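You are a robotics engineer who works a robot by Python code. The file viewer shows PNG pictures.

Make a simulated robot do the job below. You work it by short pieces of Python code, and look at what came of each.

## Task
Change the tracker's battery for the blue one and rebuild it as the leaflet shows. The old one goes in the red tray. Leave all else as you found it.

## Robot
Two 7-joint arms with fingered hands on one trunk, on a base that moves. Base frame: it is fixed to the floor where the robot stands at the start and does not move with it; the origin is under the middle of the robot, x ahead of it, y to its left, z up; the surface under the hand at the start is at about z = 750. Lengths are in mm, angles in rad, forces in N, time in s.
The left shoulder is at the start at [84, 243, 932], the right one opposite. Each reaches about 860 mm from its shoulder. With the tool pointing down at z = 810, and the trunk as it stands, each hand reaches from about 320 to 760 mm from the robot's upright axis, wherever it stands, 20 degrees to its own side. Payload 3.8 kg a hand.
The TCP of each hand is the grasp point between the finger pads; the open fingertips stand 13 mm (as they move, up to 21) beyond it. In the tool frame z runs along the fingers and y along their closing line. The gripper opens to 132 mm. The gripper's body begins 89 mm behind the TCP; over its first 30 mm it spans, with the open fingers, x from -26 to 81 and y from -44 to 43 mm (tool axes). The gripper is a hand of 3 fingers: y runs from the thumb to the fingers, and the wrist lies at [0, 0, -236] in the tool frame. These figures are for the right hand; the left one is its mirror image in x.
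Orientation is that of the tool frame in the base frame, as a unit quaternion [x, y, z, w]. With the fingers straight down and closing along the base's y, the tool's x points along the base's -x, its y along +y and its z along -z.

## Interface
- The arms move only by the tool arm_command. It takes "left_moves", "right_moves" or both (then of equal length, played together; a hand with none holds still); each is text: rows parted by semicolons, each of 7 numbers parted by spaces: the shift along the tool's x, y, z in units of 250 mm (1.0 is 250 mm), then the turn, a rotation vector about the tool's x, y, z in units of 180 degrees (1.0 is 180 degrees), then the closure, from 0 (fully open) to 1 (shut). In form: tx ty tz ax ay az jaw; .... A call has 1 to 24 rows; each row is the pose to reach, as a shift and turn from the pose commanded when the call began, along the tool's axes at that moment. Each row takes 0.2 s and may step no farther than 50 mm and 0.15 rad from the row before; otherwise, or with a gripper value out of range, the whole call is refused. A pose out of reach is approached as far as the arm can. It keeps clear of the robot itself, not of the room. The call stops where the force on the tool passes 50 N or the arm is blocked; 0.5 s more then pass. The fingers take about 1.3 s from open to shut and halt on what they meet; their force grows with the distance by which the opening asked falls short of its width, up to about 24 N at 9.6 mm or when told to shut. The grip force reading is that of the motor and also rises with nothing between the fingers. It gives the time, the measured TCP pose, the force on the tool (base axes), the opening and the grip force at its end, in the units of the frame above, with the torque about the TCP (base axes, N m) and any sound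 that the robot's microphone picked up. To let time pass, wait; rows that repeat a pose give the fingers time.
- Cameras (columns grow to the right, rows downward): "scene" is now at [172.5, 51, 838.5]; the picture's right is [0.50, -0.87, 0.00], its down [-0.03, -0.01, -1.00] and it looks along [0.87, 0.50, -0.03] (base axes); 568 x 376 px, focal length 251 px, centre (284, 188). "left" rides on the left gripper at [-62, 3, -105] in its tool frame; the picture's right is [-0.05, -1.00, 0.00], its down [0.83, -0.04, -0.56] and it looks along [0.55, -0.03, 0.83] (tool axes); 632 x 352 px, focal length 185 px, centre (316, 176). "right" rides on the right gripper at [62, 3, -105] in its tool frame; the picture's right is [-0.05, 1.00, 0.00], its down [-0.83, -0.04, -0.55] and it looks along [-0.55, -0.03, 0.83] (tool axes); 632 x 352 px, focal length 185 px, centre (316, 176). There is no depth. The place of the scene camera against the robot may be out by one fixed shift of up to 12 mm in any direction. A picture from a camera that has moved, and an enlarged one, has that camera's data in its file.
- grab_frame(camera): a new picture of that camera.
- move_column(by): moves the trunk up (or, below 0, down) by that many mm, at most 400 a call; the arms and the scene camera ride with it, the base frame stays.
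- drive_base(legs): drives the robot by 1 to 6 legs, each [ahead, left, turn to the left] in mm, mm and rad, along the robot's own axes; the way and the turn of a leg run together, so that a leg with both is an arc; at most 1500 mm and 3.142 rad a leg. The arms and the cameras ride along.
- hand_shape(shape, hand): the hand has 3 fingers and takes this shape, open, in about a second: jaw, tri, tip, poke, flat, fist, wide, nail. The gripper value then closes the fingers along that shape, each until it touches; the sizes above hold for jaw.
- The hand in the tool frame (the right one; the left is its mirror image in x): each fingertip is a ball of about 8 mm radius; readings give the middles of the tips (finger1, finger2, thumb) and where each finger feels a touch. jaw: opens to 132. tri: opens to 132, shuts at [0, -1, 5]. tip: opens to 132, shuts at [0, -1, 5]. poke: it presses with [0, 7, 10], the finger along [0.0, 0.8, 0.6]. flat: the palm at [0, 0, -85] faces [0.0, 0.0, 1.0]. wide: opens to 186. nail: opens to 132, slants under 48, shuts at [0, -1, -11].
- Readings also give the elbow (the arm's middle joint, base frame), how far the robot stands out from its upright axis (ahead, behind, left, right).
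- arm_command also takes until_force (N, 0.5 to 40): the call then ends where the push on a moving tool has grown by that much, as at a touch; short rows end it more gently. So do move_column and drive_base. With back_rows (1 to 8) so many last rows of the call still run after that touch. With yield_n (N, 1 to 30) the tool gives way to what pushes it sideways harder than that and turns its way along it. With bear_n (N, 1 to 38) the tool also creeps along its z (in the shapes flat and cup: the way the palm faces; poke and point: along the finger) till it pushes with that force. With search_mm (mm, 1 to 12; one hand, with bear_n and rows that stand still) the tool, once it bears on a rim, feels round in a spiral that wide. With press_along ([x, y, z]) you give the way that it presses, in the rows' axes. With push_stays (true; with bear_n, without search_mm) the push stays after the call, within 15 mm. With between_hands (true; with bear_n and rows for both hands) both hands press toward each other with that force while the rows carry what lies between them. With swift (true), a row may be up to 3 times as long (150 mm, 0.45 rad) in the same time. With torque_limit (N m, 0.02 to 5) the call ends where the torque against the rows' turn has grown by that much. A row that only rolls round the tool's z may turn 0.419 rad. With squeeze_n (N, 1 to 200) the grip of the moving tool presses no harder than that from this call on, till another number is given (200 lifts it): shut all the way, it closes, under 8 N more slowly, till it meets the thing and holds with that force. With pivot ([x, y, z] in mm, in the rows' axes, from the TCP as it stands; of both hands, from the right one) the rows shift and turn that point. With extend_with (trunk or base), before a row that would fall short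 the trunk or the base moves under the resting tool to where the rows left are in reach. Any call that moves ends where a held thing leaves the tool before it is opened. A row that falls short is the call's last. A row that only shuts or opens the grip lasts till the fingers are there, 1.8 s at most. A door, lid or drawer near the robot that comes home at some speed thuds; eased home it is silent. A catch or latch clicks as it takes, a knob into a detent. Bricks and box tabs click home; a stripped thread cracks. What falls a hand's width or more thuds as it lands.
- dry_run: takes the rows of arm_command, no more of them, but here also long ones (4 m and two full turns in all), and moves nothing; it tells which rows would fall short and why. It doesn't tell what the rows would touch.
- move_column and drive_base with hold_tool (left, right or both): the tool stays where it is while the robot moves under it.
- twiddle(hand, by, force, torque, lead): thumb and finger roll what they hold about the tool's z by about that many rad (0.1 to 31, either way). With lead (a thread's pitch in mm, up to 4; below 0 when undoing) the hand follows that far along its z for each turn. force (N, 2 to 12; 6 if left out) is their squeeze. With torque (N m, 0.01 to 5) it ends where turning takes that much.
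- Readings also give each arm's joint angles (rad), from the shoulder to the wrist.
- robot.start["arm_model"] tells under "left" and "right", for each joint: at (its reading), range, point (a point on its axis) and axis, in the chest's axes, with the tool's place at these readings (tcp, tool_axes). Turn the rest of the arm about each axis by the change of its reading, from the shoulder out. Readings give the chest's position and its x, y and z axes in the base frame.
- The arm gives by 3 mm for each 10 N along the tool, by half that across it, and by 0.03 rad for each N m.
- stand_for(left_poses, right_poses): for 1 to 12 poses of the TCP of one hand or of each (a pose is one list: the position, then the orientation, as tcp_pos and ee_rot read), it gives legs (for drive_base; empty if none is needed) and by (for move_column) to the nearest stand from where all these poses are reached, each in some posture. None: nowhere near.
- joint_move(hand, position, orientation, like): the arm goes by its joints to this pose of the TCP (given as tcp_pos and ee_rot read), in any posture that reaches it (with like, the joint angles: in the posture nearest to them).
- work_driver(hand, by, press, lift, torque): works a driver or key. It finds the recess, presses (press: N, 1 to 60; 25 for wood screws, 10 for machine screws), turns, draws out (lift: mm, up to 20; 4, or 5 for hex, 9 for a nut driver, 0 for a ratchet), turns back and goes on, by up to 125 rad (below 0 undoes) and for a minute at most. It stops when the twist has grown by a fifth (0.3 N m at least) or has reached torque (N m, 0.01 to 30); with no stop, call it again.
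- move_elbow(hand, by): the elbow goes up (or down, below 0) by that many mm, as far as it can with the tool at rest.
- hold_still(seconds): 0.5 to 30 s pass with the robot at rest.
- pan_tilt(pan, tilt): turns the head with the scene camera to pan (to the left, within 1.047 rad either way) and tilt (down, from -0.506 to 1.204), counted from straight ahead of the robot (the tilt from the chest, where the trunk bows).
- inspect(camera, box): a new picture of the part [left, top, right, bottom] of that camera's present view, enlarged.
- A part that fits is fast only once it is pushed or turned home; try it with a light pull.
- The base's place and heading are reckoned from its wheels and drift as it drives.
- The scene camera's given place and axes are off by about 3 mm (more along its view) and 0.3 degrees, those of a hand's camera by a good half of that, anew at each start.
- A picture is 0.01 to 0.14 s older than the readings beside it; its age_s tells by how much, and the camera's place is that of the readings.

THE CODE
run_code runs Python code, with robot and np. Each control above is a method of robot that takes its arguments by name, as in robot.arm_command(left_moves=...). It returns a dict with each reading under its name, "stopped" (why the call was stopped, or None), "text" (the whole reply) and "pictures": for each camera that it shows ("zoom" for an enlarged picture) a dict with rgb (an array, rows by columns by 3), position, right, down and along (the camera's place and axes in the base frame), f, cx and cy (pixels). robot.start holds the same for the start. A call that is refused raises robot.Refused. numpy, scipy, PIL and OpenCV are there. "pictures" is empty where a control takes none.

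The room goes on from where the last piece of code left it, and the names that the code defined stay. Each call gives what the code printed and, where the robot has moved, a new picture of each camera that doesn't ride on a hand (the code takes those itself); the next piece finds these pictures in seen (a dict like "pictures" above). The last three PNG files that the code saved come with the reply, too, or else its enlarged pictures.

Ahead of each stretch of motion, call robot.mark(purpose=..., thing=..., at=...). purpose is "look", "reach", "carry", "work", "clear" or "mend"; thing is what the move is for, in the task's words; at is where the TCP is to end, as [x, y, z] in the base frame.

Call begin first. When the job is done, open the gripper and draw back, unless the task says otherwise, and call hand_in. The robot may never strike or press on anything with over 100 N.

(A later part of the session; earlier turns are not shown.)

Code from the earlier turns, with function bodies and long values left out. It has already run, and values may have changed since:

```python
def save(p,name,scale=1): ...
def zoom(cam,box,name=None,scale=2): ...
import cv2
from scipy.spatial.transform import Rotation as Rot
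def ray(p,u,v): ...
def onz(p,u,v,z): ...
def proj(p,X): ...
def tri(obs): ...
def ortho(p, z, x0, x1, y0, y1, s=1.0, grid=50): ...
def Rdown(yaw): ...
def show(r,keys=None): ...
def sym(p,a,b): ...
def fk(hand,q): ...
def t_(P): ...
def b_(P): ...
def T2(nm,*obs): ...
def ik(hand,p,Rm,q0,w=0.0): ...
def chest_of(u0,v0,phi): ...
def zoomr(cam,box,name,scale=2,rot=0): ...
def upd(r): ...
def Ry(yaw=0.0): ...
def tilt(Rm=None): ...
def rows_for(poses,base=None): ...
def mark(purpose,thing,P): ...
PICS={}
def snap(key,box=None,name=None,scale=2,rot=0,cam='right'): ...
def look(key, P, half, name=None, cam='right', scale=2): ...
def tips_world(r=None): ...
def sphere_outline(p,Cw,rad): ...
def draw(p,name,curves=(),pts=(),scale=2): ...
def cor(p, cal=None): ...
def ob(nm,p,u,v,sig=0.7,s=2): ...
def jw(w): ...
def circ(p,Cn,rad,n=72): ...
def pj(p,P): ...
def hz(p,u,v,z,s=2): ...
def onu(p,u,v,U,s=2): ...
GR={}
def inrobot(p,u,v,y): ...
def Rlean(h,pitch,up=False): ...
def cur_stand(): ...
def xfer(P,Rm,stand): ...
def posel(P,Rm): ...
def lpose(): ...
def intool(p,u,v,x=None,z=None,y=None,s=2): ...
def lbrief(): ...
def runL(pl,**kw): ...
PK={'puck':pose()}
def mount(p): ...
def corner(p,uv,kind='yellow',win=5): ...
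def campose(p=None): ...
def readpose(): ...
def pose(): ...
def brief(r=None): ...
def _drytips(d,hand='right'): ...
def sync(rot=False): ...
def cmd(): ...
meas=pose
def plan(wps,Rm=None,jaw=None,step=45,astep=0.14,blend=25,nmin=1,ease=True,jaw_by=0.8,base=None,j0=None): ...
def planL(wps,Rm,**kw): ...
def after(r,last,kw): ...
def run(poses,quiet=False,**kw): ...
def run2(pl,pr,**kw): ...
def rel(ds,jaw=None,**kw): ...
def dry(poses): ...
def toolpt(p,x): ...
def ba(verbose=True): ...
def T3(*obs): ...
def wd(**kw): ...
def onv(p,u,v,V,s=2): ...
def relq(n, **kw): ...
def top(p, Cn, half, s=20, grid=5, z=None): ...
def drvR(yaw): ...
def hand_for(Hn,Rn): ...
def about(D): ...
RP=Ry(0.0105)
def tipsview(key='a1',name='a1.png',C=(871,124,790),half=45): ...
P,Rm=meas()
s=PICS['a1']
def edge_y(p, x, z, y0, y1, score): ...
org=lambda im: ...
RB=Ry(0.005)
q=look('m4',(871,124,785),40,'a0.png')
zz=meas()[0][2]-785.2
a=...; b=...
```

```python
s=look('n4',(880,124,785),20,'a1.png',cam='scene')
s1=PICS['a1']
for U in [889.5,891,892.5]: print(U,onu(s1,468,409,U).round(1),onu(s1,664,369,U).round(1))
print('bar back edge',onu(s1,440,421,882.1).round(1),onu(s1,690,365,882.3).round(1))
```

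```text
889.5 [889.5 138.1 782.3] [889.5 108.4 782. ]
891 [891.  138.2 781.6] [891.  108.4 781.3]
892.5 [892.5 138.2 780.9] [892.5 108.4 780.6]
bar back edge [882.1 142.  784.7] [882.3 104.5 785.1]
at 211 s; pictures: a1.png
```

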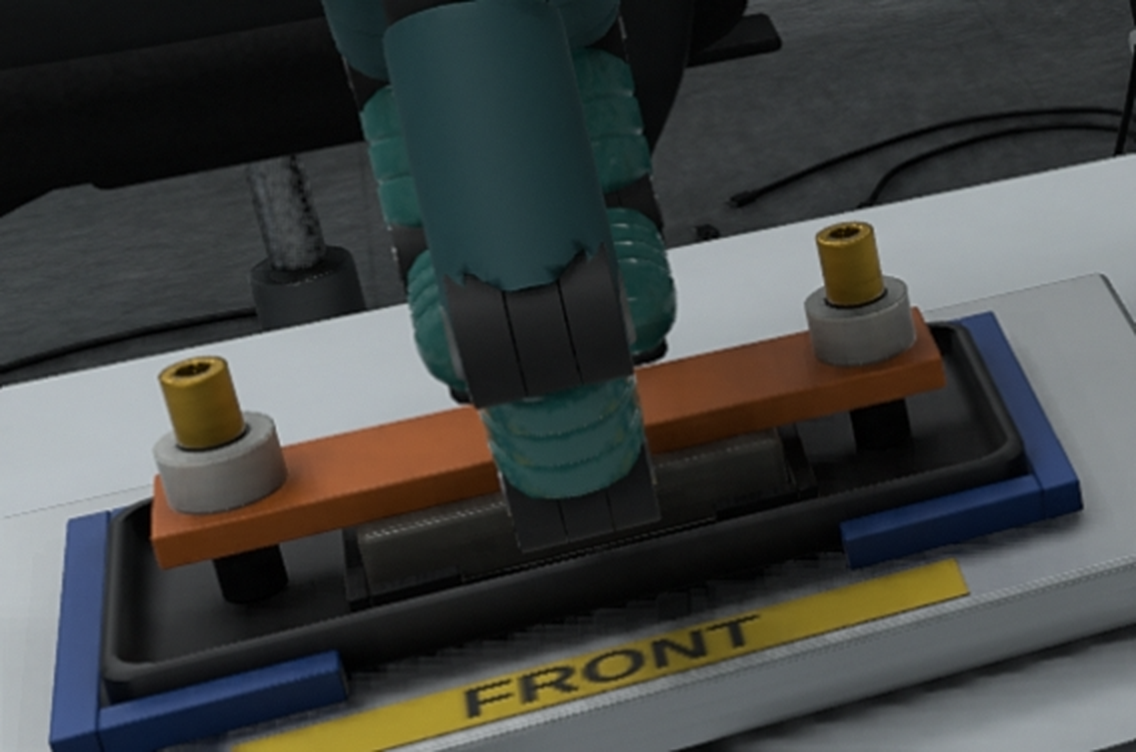

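```python
r=rel([(0,0,-0.5)],jaw=1.0,squeeze_n=5)
look('a1',(871,124,790),45,'a1.png',cam='scene');q=look('m4',(871,124,785),62,'a0.png');look('m2',(871,124,785),25,'a2.png',cam='left')
```

```text
t 212.8 P [868.24 125.19 780.5 ] (read [868.99 124.81 780.4 ] ) rot [-0. -2.  2.] F [2.5 0.3 1.1] T [-0.01 -0.03  0.01] w 16.4 gf 5.2
    right_fingertips: [[12.1, 17.0, -11.0], [-11.8, 17.0, -11.1], [0.4, -16.0, -12.7]]
    right_touch: [[11.0, 12.2, -4.0], [-13.4, 11.6, -4.1], [0.9, -10.7, -4.3]]
    right_joint angles: [1.468, 0.73, -1.169, 0.86, 1.417, -1.388, 0.798]
    cmd [869.4 124.4 779.8] meas-cmd [-1.16  0.79  0.7 ]
at 213 s; pictures: scene, a1.png, a0.png, a2.png
```

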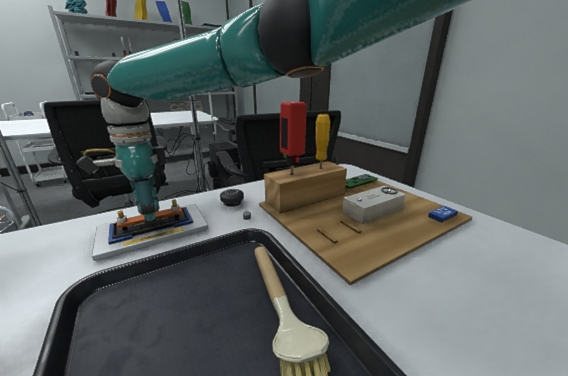

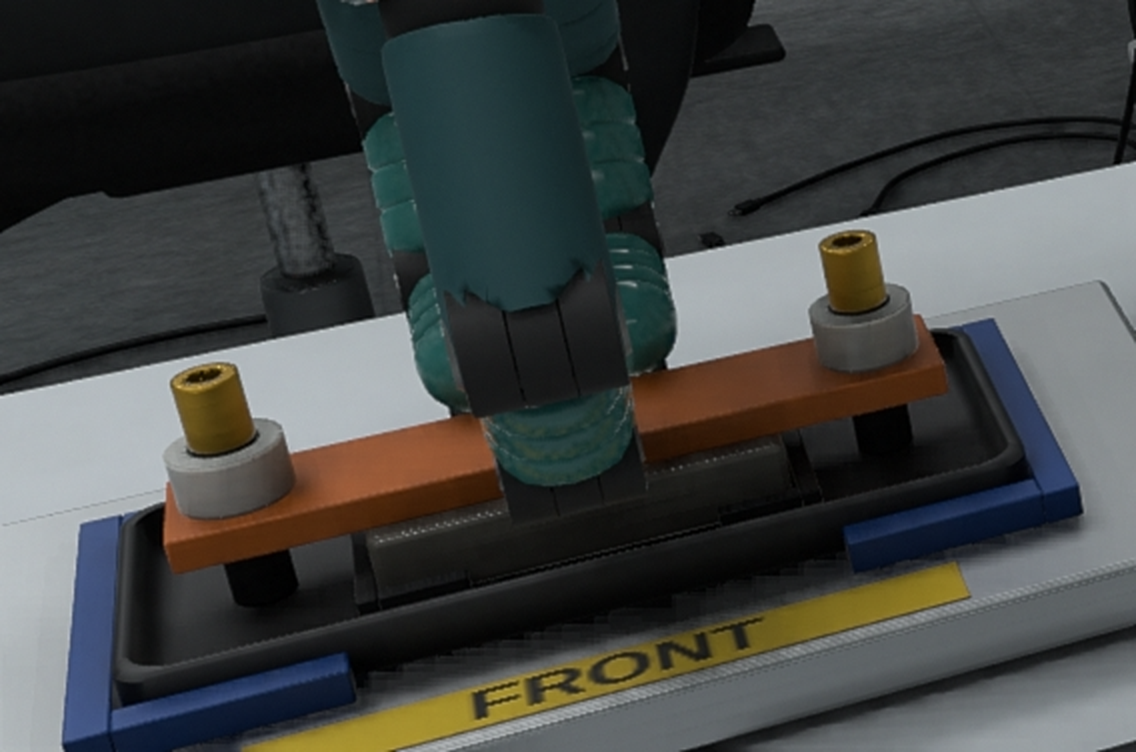

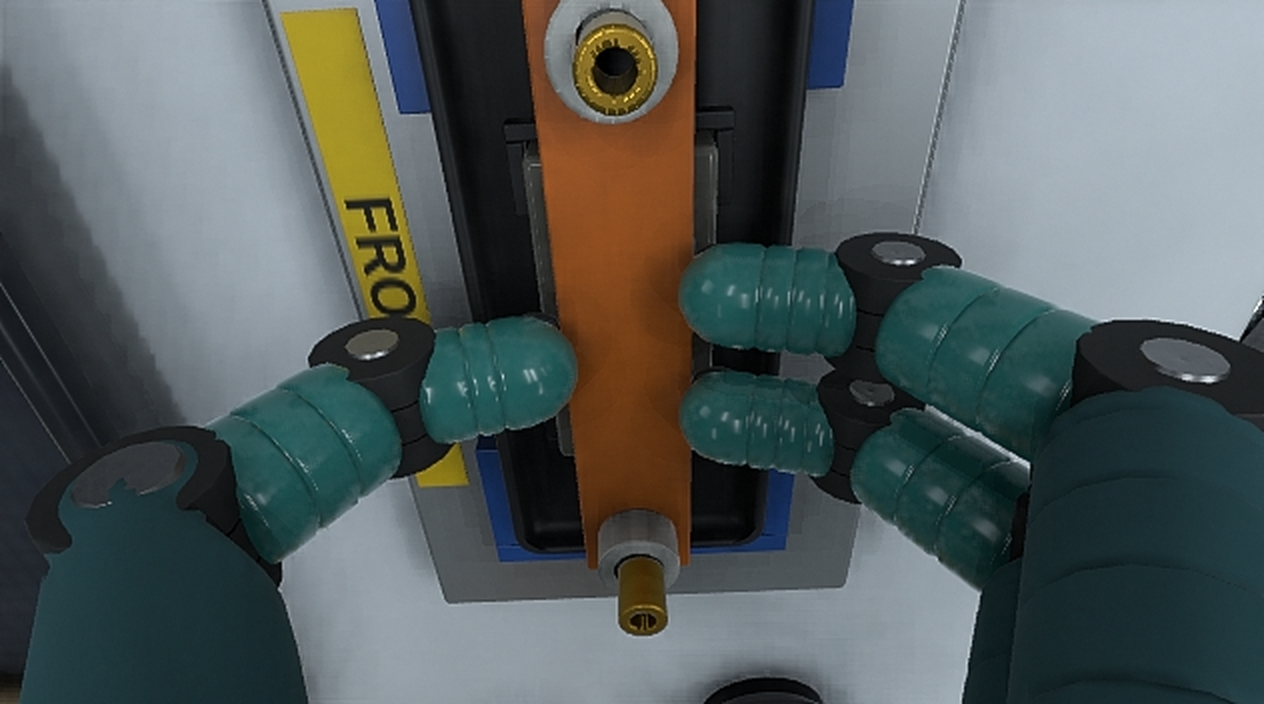

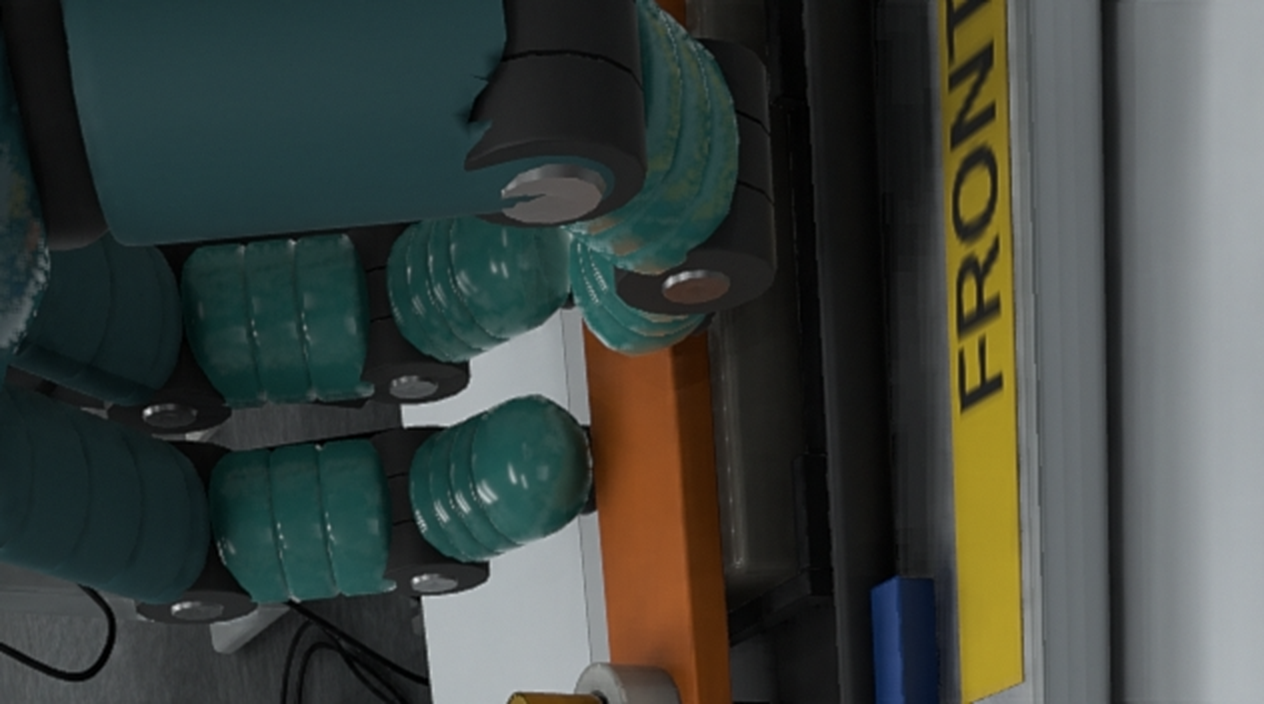

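```python
r=rel([(0.5,0,-0.9),(0.7,0,-1.7),(0.7,0,-1.7)])
look('a1',(871,124,790),45,'a1.png',cam='scene');look('m2',(871,124,785),25,'a2.png',cam='left')
```

```text
t 213.6 P [868.5  125.37 780.17] (read [869.29 125.02 780.1 ] ) rot [ 0. -2.  0.] F [-0.8 -0.   6.6] T [ 0.01 -0.    0.  ] w 16.7 gf 5.0
    right_fingertips: [[12.1, 17.0, -11.0], [-11.8, 17.0, -11.1], [0.4, -16.0, -12.7]]
    right_touch: [[10.6, 11.8, -4.2], [-13.3, 12.2, -3.4], [1.6, -10.4, -3.9]]
    right_joint angles: [1.468, 0.726, -1.169, 0.853, 1.417, -1.386, 0.794]
    cmd [870.1 124.4 778.1] meas-cmd [-1.6   0.97  2.07]
at 214 s; pictures: scene, a1.png, a2.png
```

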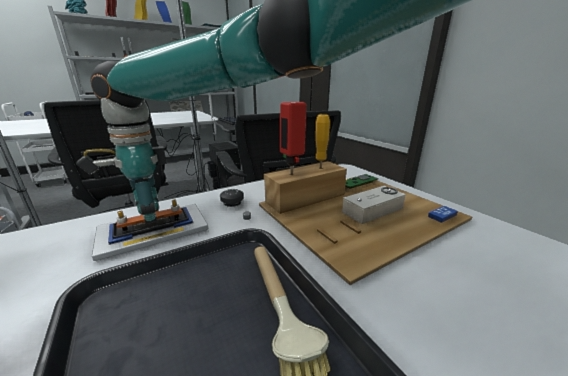

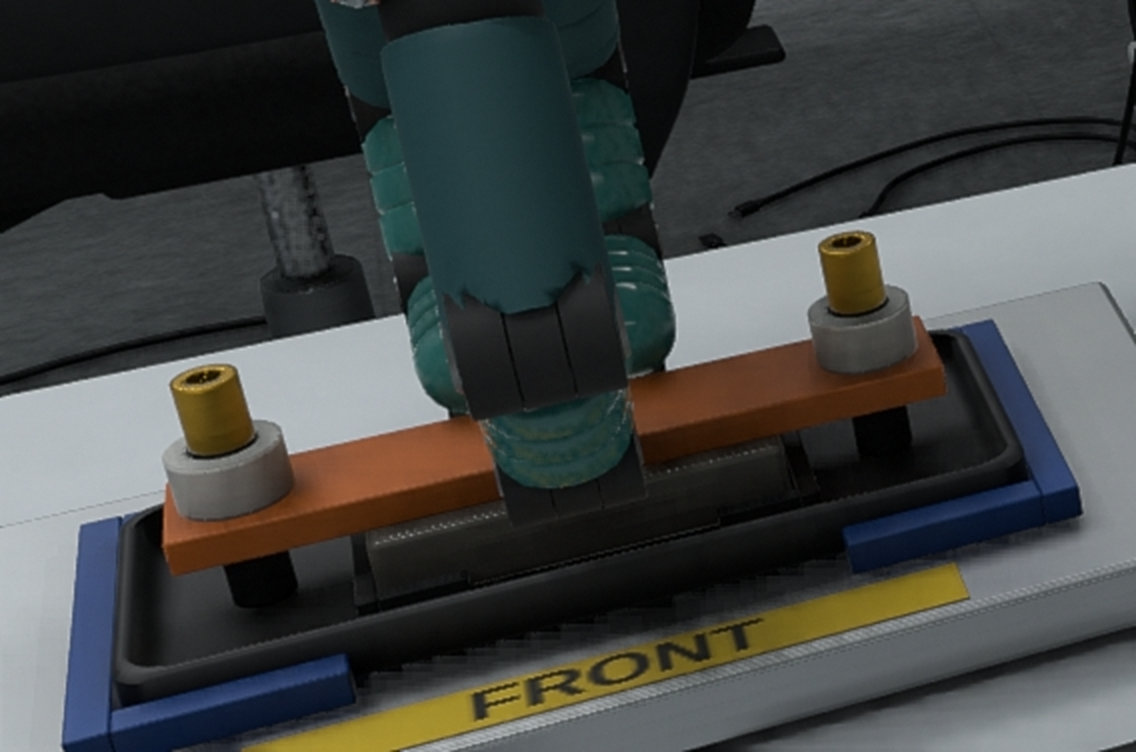

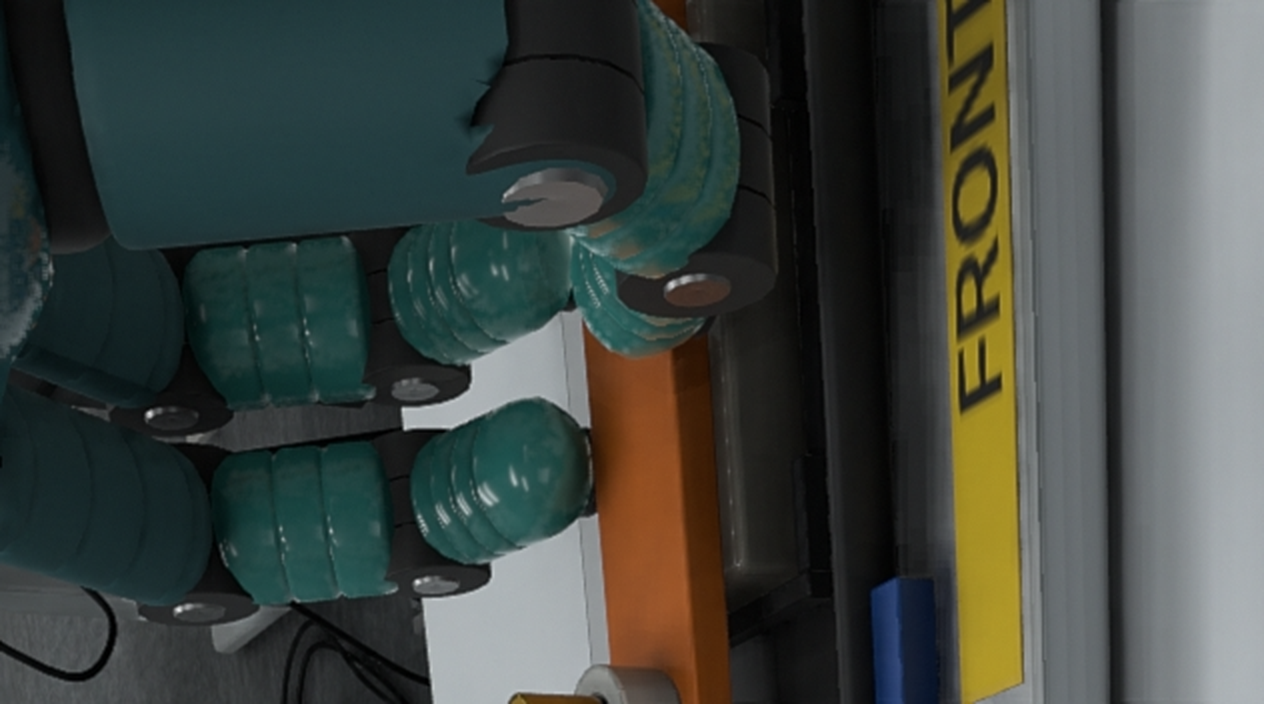

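```python
GR['bar']=dict(cmd=cmd(),meas=meas())
mark('carry','orange bar with the spacers',(673,-180,765))
r=rel([(0,0,2),(0,0,4.5),(0,0,8),(0,0,11)])
look('a1',(871,124,790),45,'a1.png',cam='scene');q=snap('m4',None,'a0.png');look('m2',(871,124,790),25,'a2.png',cam='left')
```

```text
t 215.0 P [869.46 124.94 788.97] (read [869.55 125.13 788.7 ] ) rot [-1.  1.  4.] F [-0.3  0.4 -0.6] T [ 0.07 -0.01  0.01] w 16.3 gf 5.1
    right_fingertips: [[12.1, 17.0, -11.0], [-11.8, 17.0, -11.1], [0.4, -16.0, -12.7]]
    right_touch: [[9.6, 11.8, -3.9], [-13.7, 11.4, -4.4], [2.5, -9.6, -4.3]]
    right_joint angles: [1.494, 0.745, -1.208, 0.876, 1.454, -1.388, 0.806]
    cmd [870.1 124.4 789.1] meas-cmd [-0.64  0.54 -0.13]
at 215 s; pictures: scene, a1.png, a0.png, a2.png
```

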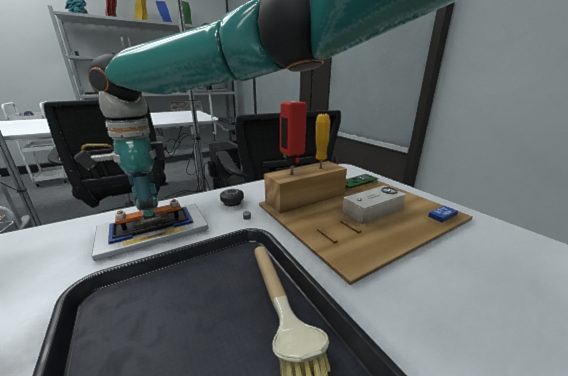

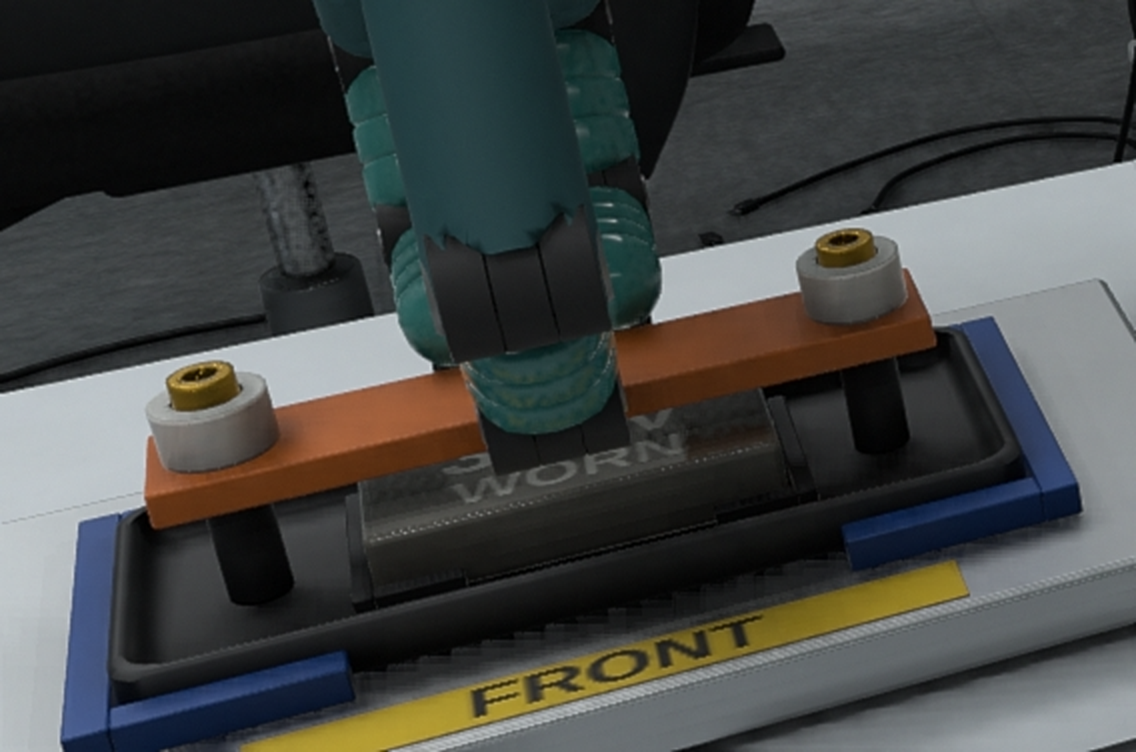

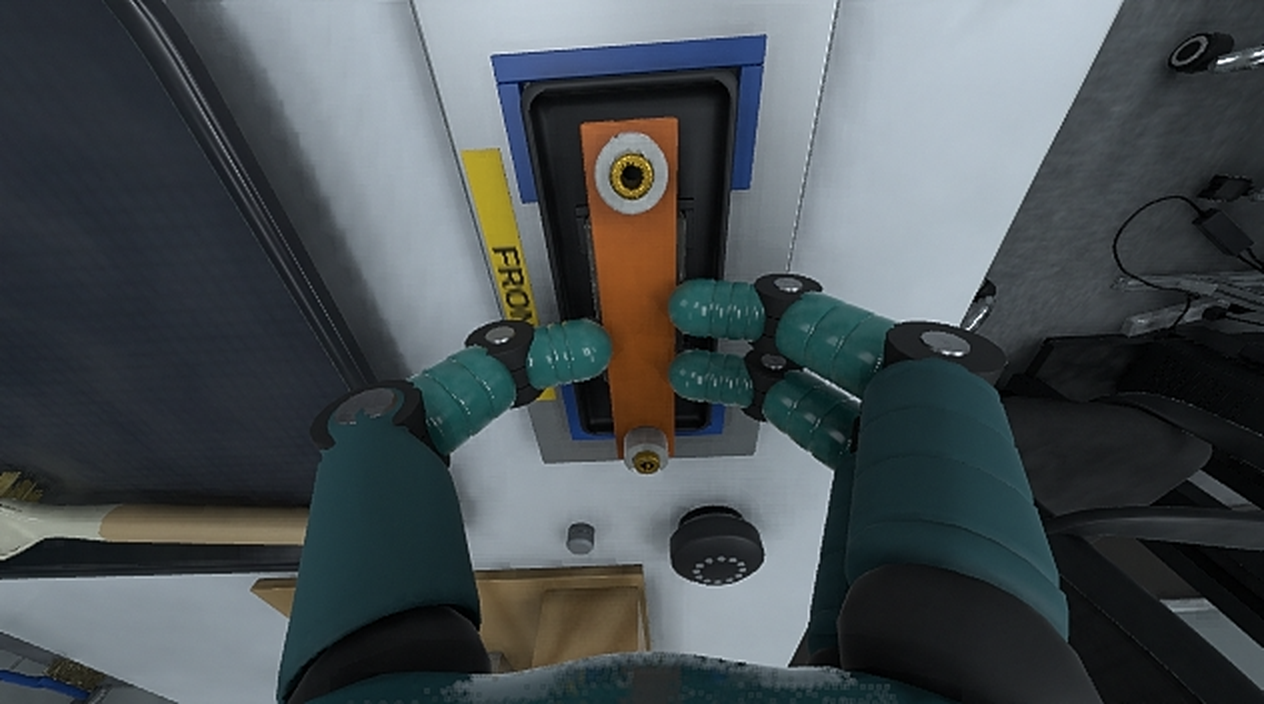

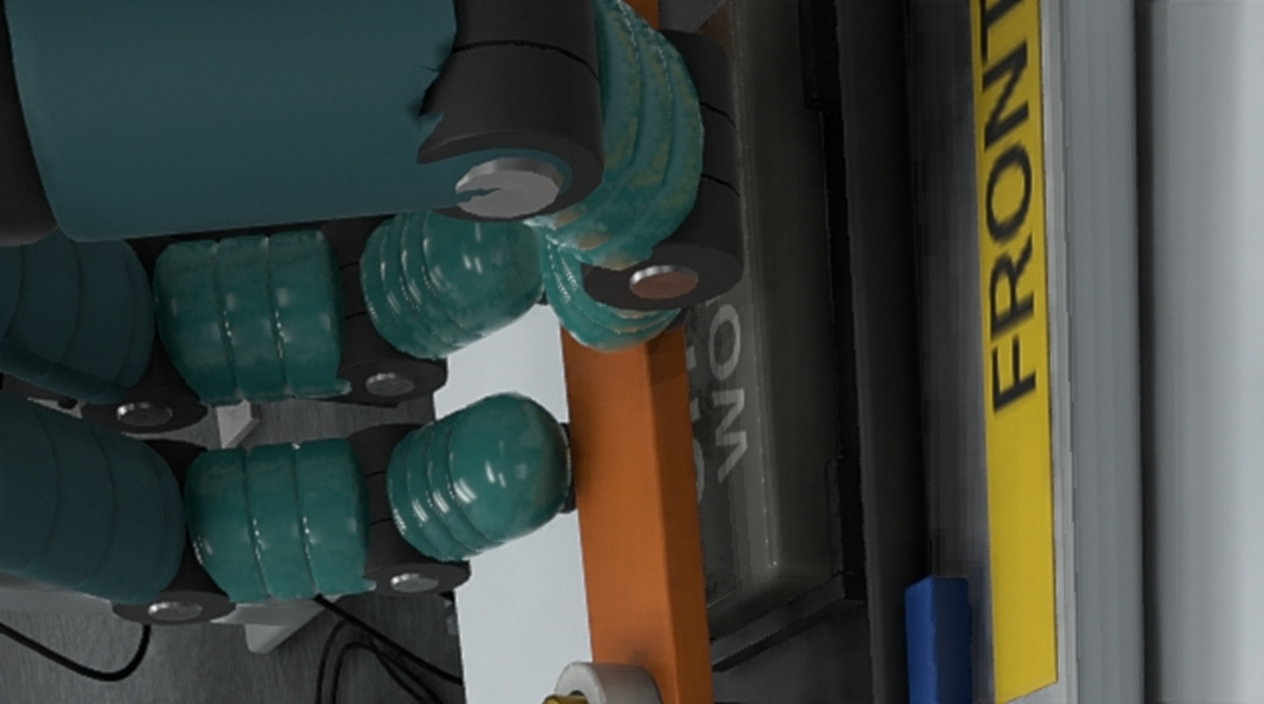

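```python
r=rel([(0,0,2),(0,0,5),(0,0,9),(0,0,13),(0,0,17),(0,0,20.5),(0,0,23)],until_force=3)
look('r1s',(871,124,800),45,'a1.png',cam='scene');look('r1a',(870,168,818),20,'a0.png');look('r1b',(871,80,818),20,'a2.png');snap('r1',None)
GR['bar1']=dict(cmd=cmd(),meas=meas())
```

```text
t 216.8 P [870.56 124.27 812.65] (read [870.13 124.7  812.4 ] ) rot [-0. -1.  1.] F [ 0.1  0.5 -0.5] T [ 0.01 -0.    0.02] w 16.2 gf 4.5
    right_fingertips: [[12.1, 17.0, -11.0], [-11.8, 17.0, -11.1], [0.4, -16.0, -12.7]]
    right_touch: [[10.7, 11.6, -3.9], [-12.8, 12.0, -3.8], [0.8, -10.4, -2.6]]
    right_joint angles: [1.52, 0.771, -1.192, 0.909, 1.461, -1.428, 0.82]
    cmd [870.1 124.4 812.1] meas-cmd [ 0.46 -0.13  0.55]
at 217 s; pictures: scene, a1.png, a0.png, a2.png
```

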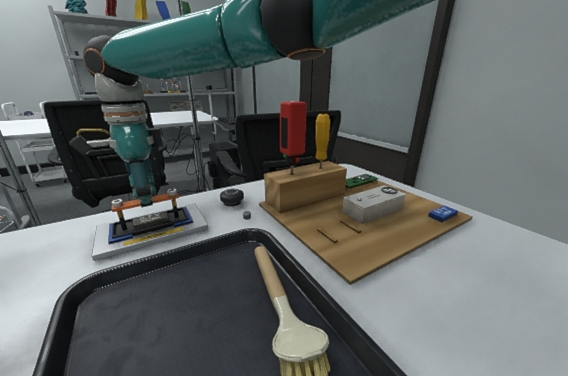

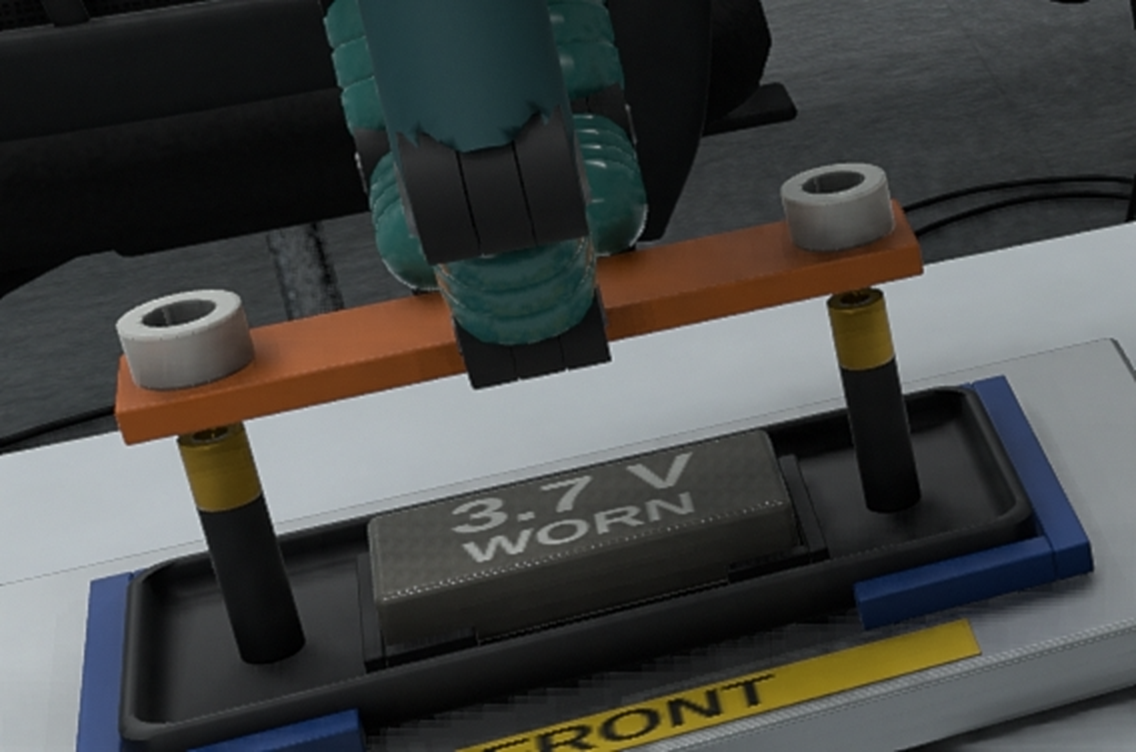

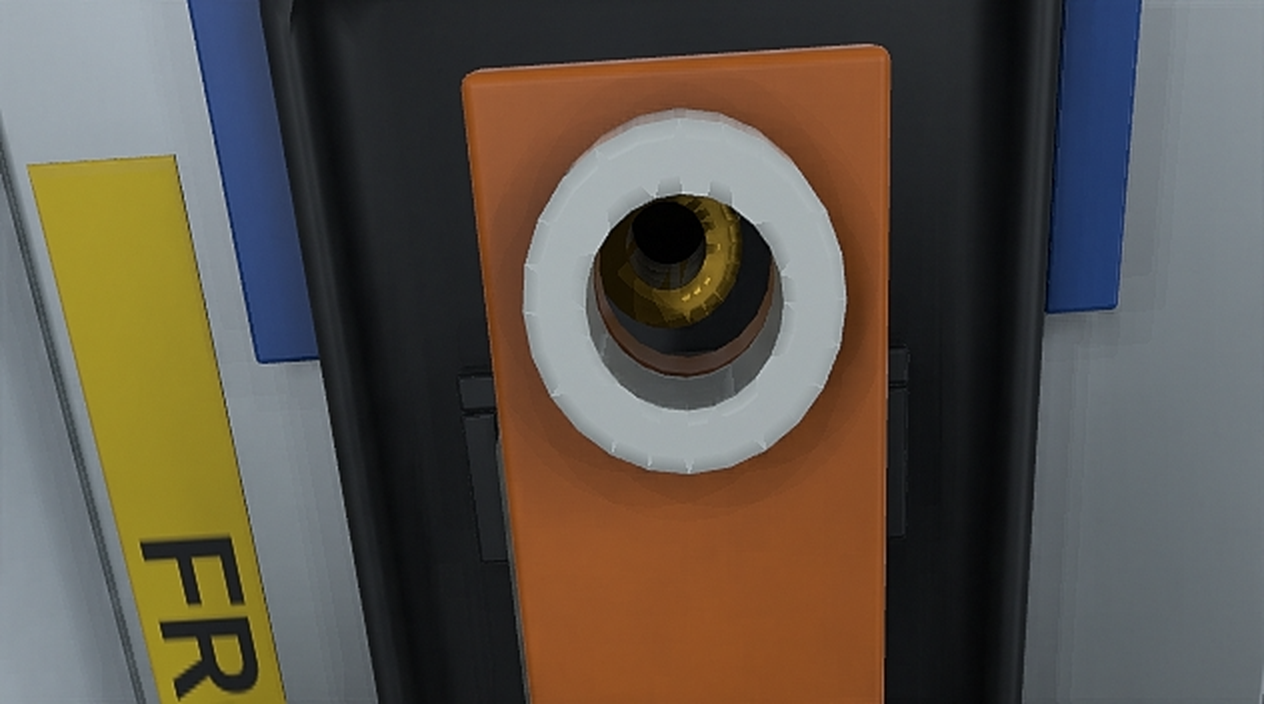

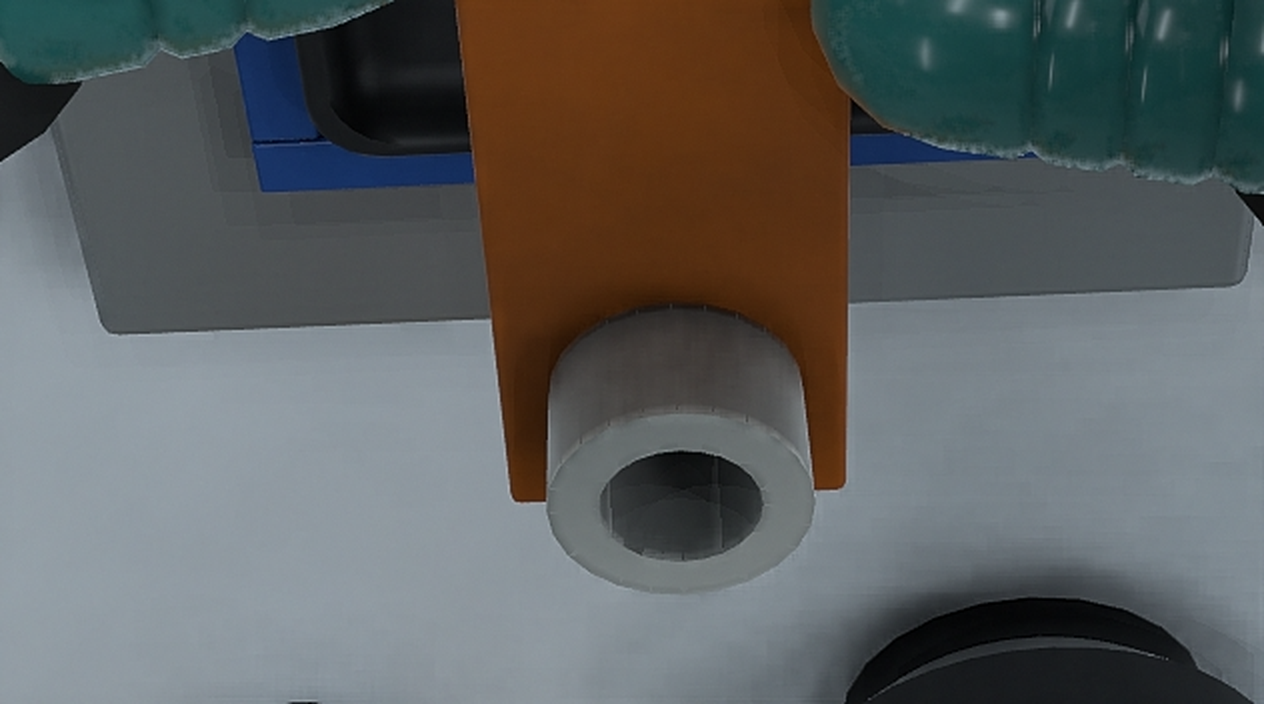

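```python
RR=Ry(0.02)
path=plan([(868,122,826),(720,-40,826),(668,-174,795),(668,-174,774)],RR,blend=40,step=26)
print(len(path));r=run(path)
snap('m1',None,'a0.png');look('a1',(668,-174,770),50,'a1.png',cam='scene')
```

```text
18
t 220.8 P [ 668.25 -173.9   772.99] (read [ 668.26 -174.16  772.8 ] ) rot [ 6.  1. 21.] F [ 1.  -0.2 -0.5] T [-0.01  0.    0.02] w 16.1 gf 4.8
    right_fingertips: [[12.1, 17.0, -11.0], [-11.8, 17.0, -11.1], [0.4, -16.0, -12.7]]
    right_touch: [[10.6, 11.5, -3.2], [-12.4, 11.5, -3.5], [1.2, -9.8, -3.7]]
    right_joint angles: [0.876, 1.78, -1.187, 2.012, 1.503, -0.911, 0.885]
    cmd [ 668. -174.  774.] meas-cmd [ 0.25  0.1  -1.01]
at 221 s; pictures: scene, a0.png, a1.png
```

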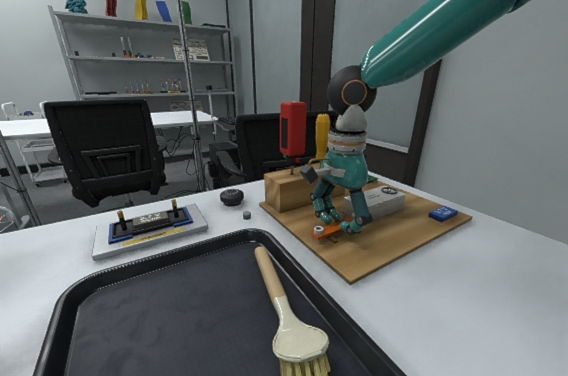

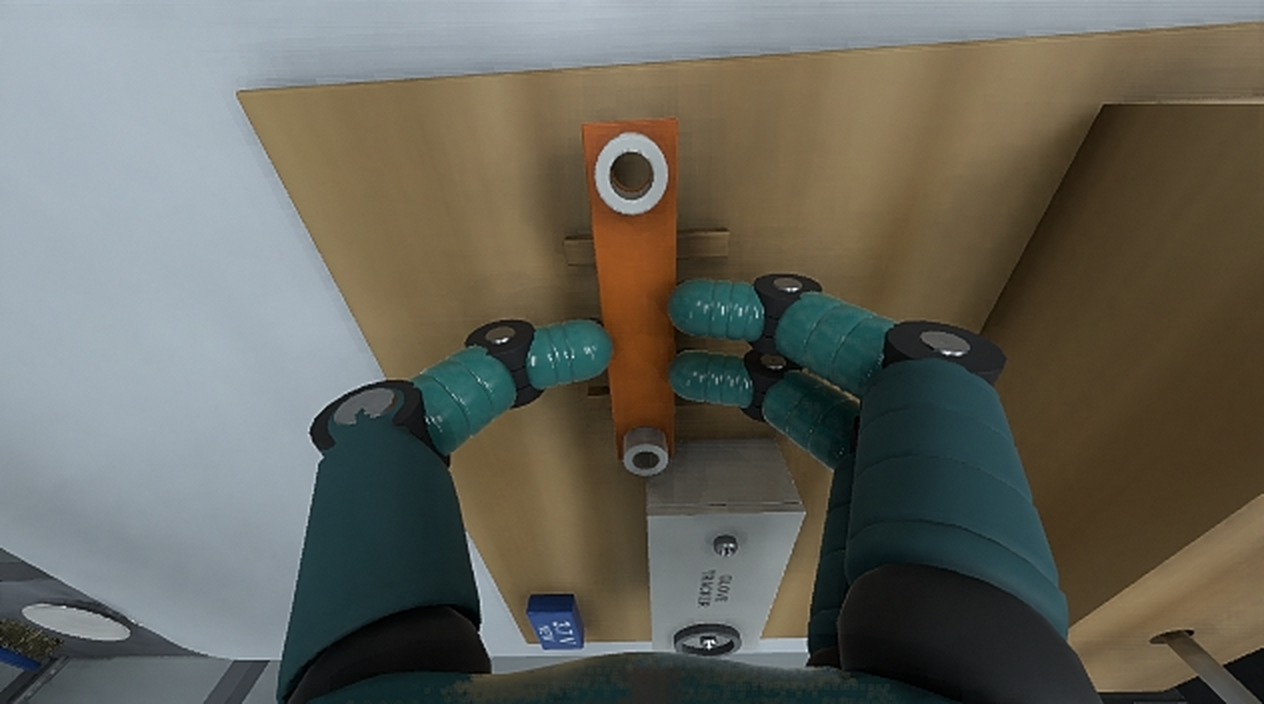

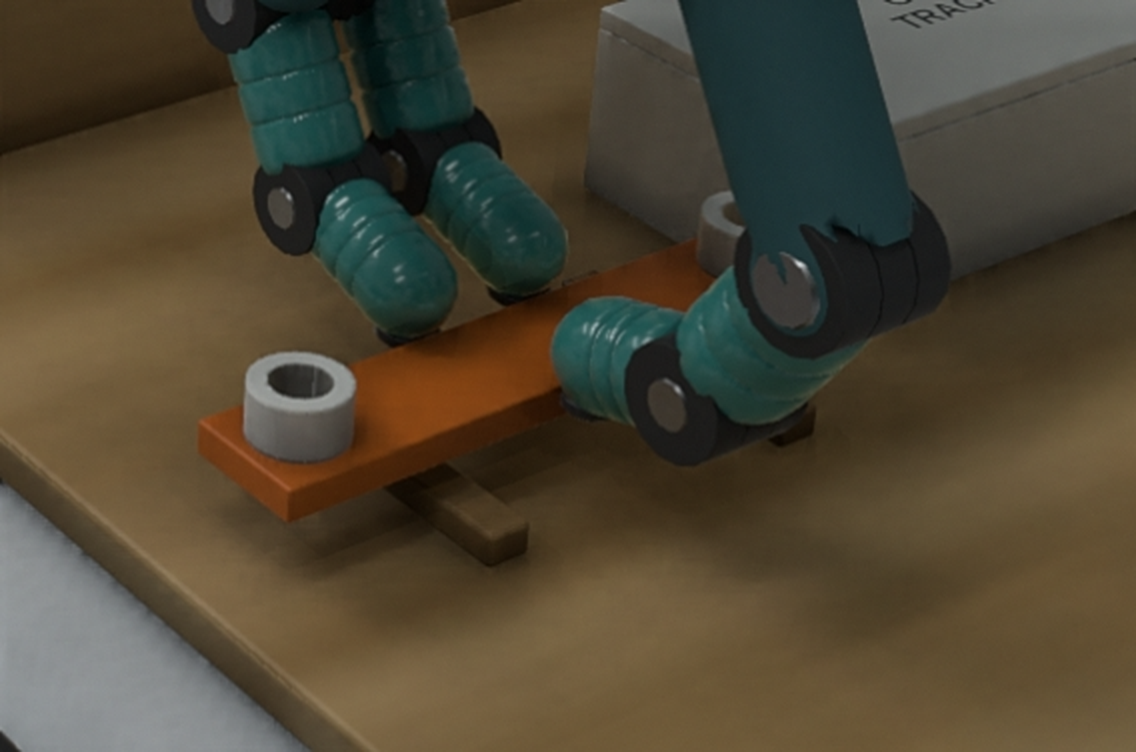

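```python
r=rel([(0,0,-2.5),(0,0,-5),(0,0,-7),(0,0,-8.3),(0,0,-9.5),(0,0,-10.7),(0,0,-12)],until_force=2.0)
snap('r2',None,'a0.png');look('a1',(668,-174,770),50,'a1.png',cam='scene')
```

```text
t 222.6 P [ 667.75 -174.92  765.93] (read [ 667.96 -174.37  766.  ] ) rot [ 5. -0. 20.] F [-0.5 -0.   0. ] T [ 0.04  0.01 -0.02] w 16.2 gf 5.3
    right_fingertips: [[12.1, 17.0, -11.0], [-11.8, 17.0, -11.1], [0.4, -16.0, -12.7]]
    right_touch: [[12.5, 12.4, -3.7], [-11.9, 12.7, -3.8], [-0.5, -9.2, -3.4]]
    right_joint angles: [0.866, 1.768, -1.19, 2.002, 1.489, -0.901, 0.888]
    stopped in row 6 (right hand): the force on the tool changed by as much as was asked; the commanded pose now lies on the row's line, as far along as the tool got
    cmd [ 667.81 -174.45  765.81] meas-cmd [-0.07 -0.47  0.12]
at 223 s; pictures: scene, a0.png, a1.png
```

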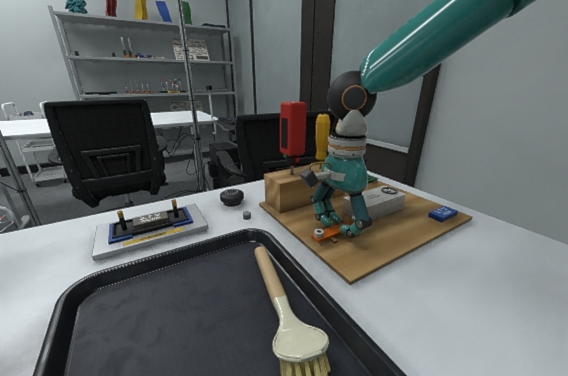

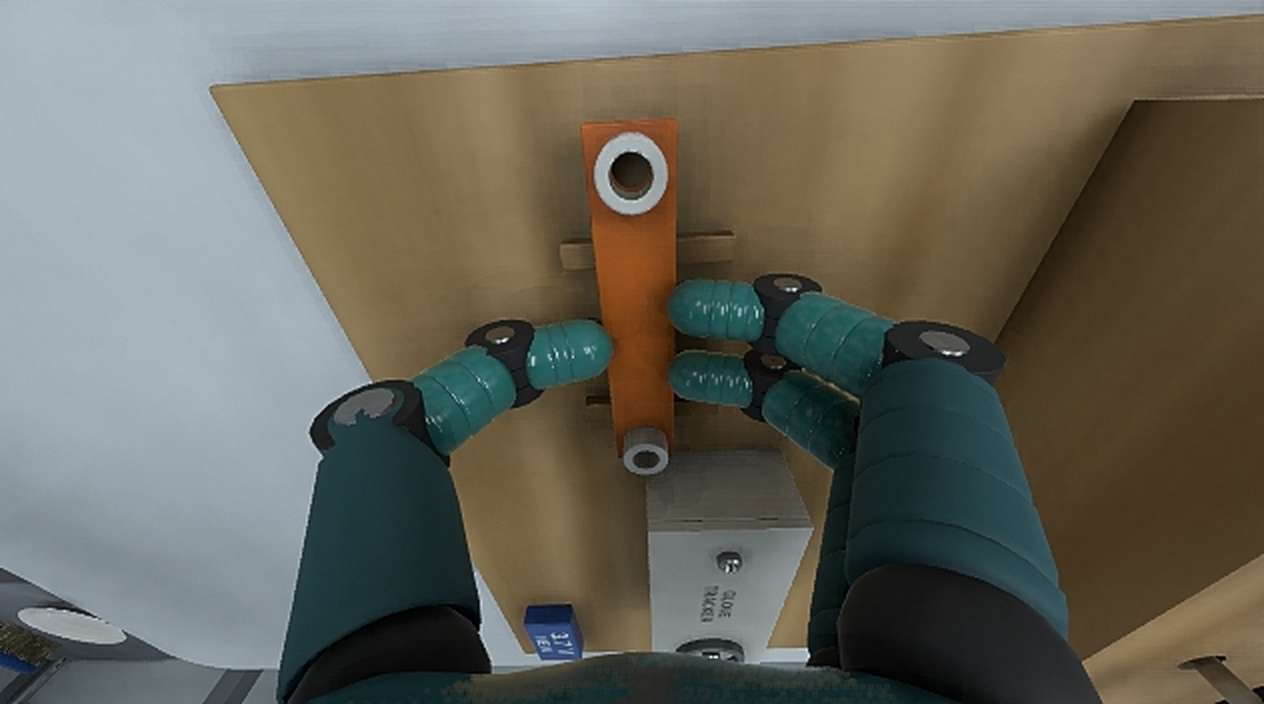

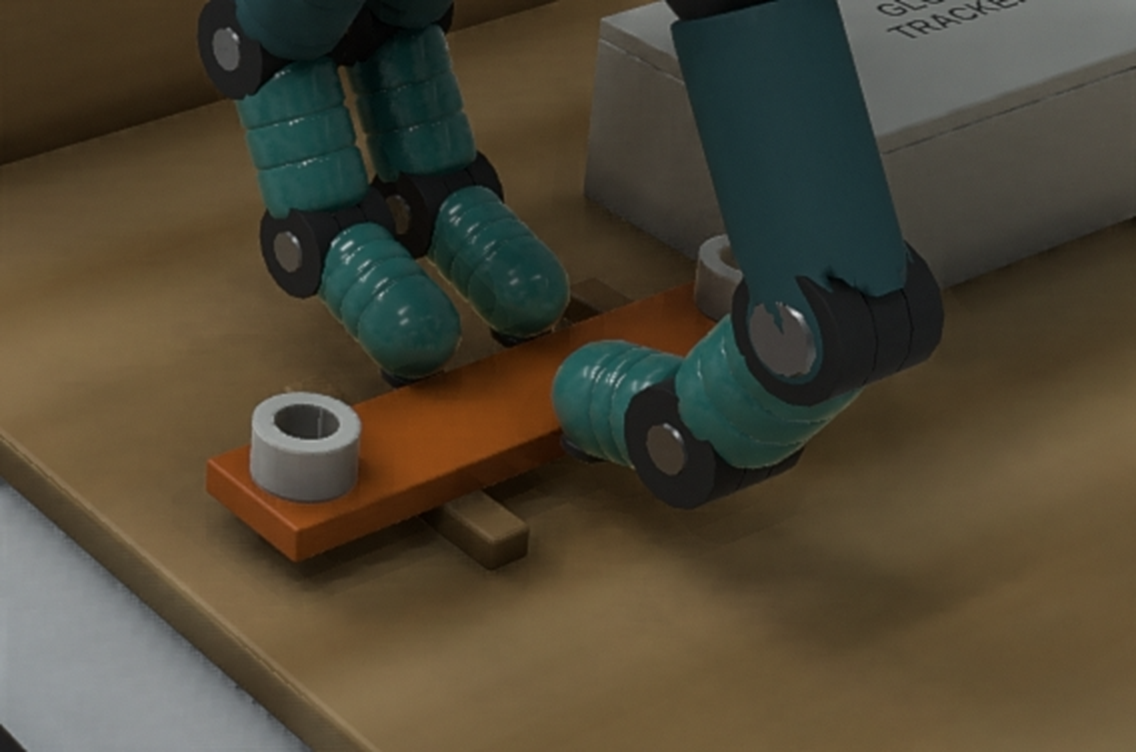

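```python
PK['bar']=dict(cmd=cmd(),meas=meas())
p0,Rm=cmd();mark('clear','orange bar',p0+[0,0,30])
run([(p0,Rm,jw(34))],quiet=True);snap('r3',None,'a2.png')
mark('reach','worn battery',(871.3,123.8,773))
r=run(plan([p0+[0,0,45],(740,-20,828),(868,120,828),(870.6,124.2,797)],RP,jw(36),blend=30,step=46))
look('m0',(871,124,780),45,'a1.png',cam='scene');look('m1',(871,124,778),50,'a0.png');snap('L0',None,'a2.png',cam='left')
```

```text
t 226.8 P [870.65 124.89 797.08] (read [870.19 124.57 798.1 ] ) rot [-1.  1. 14.] F [1.1 0.3 0.1] T [-0.02  0.03  0.02] w 34.7 gf 0.0
    right_fingertips: [[12.2, 26.3, -11.3], [-12.7, 24.3, -11.8], [0.3, -27.7, -10.8]]
    right_joint angles: [1.471, 0.742, -1.115, 0.881, 1.389, -1.438, 0.789]
    cmd [870.6 124.2 797. ] meas-cmd [0.05 0.69 0.08]
at 227 s; pictures: scene, a1.png, a0.png, a2.png
```

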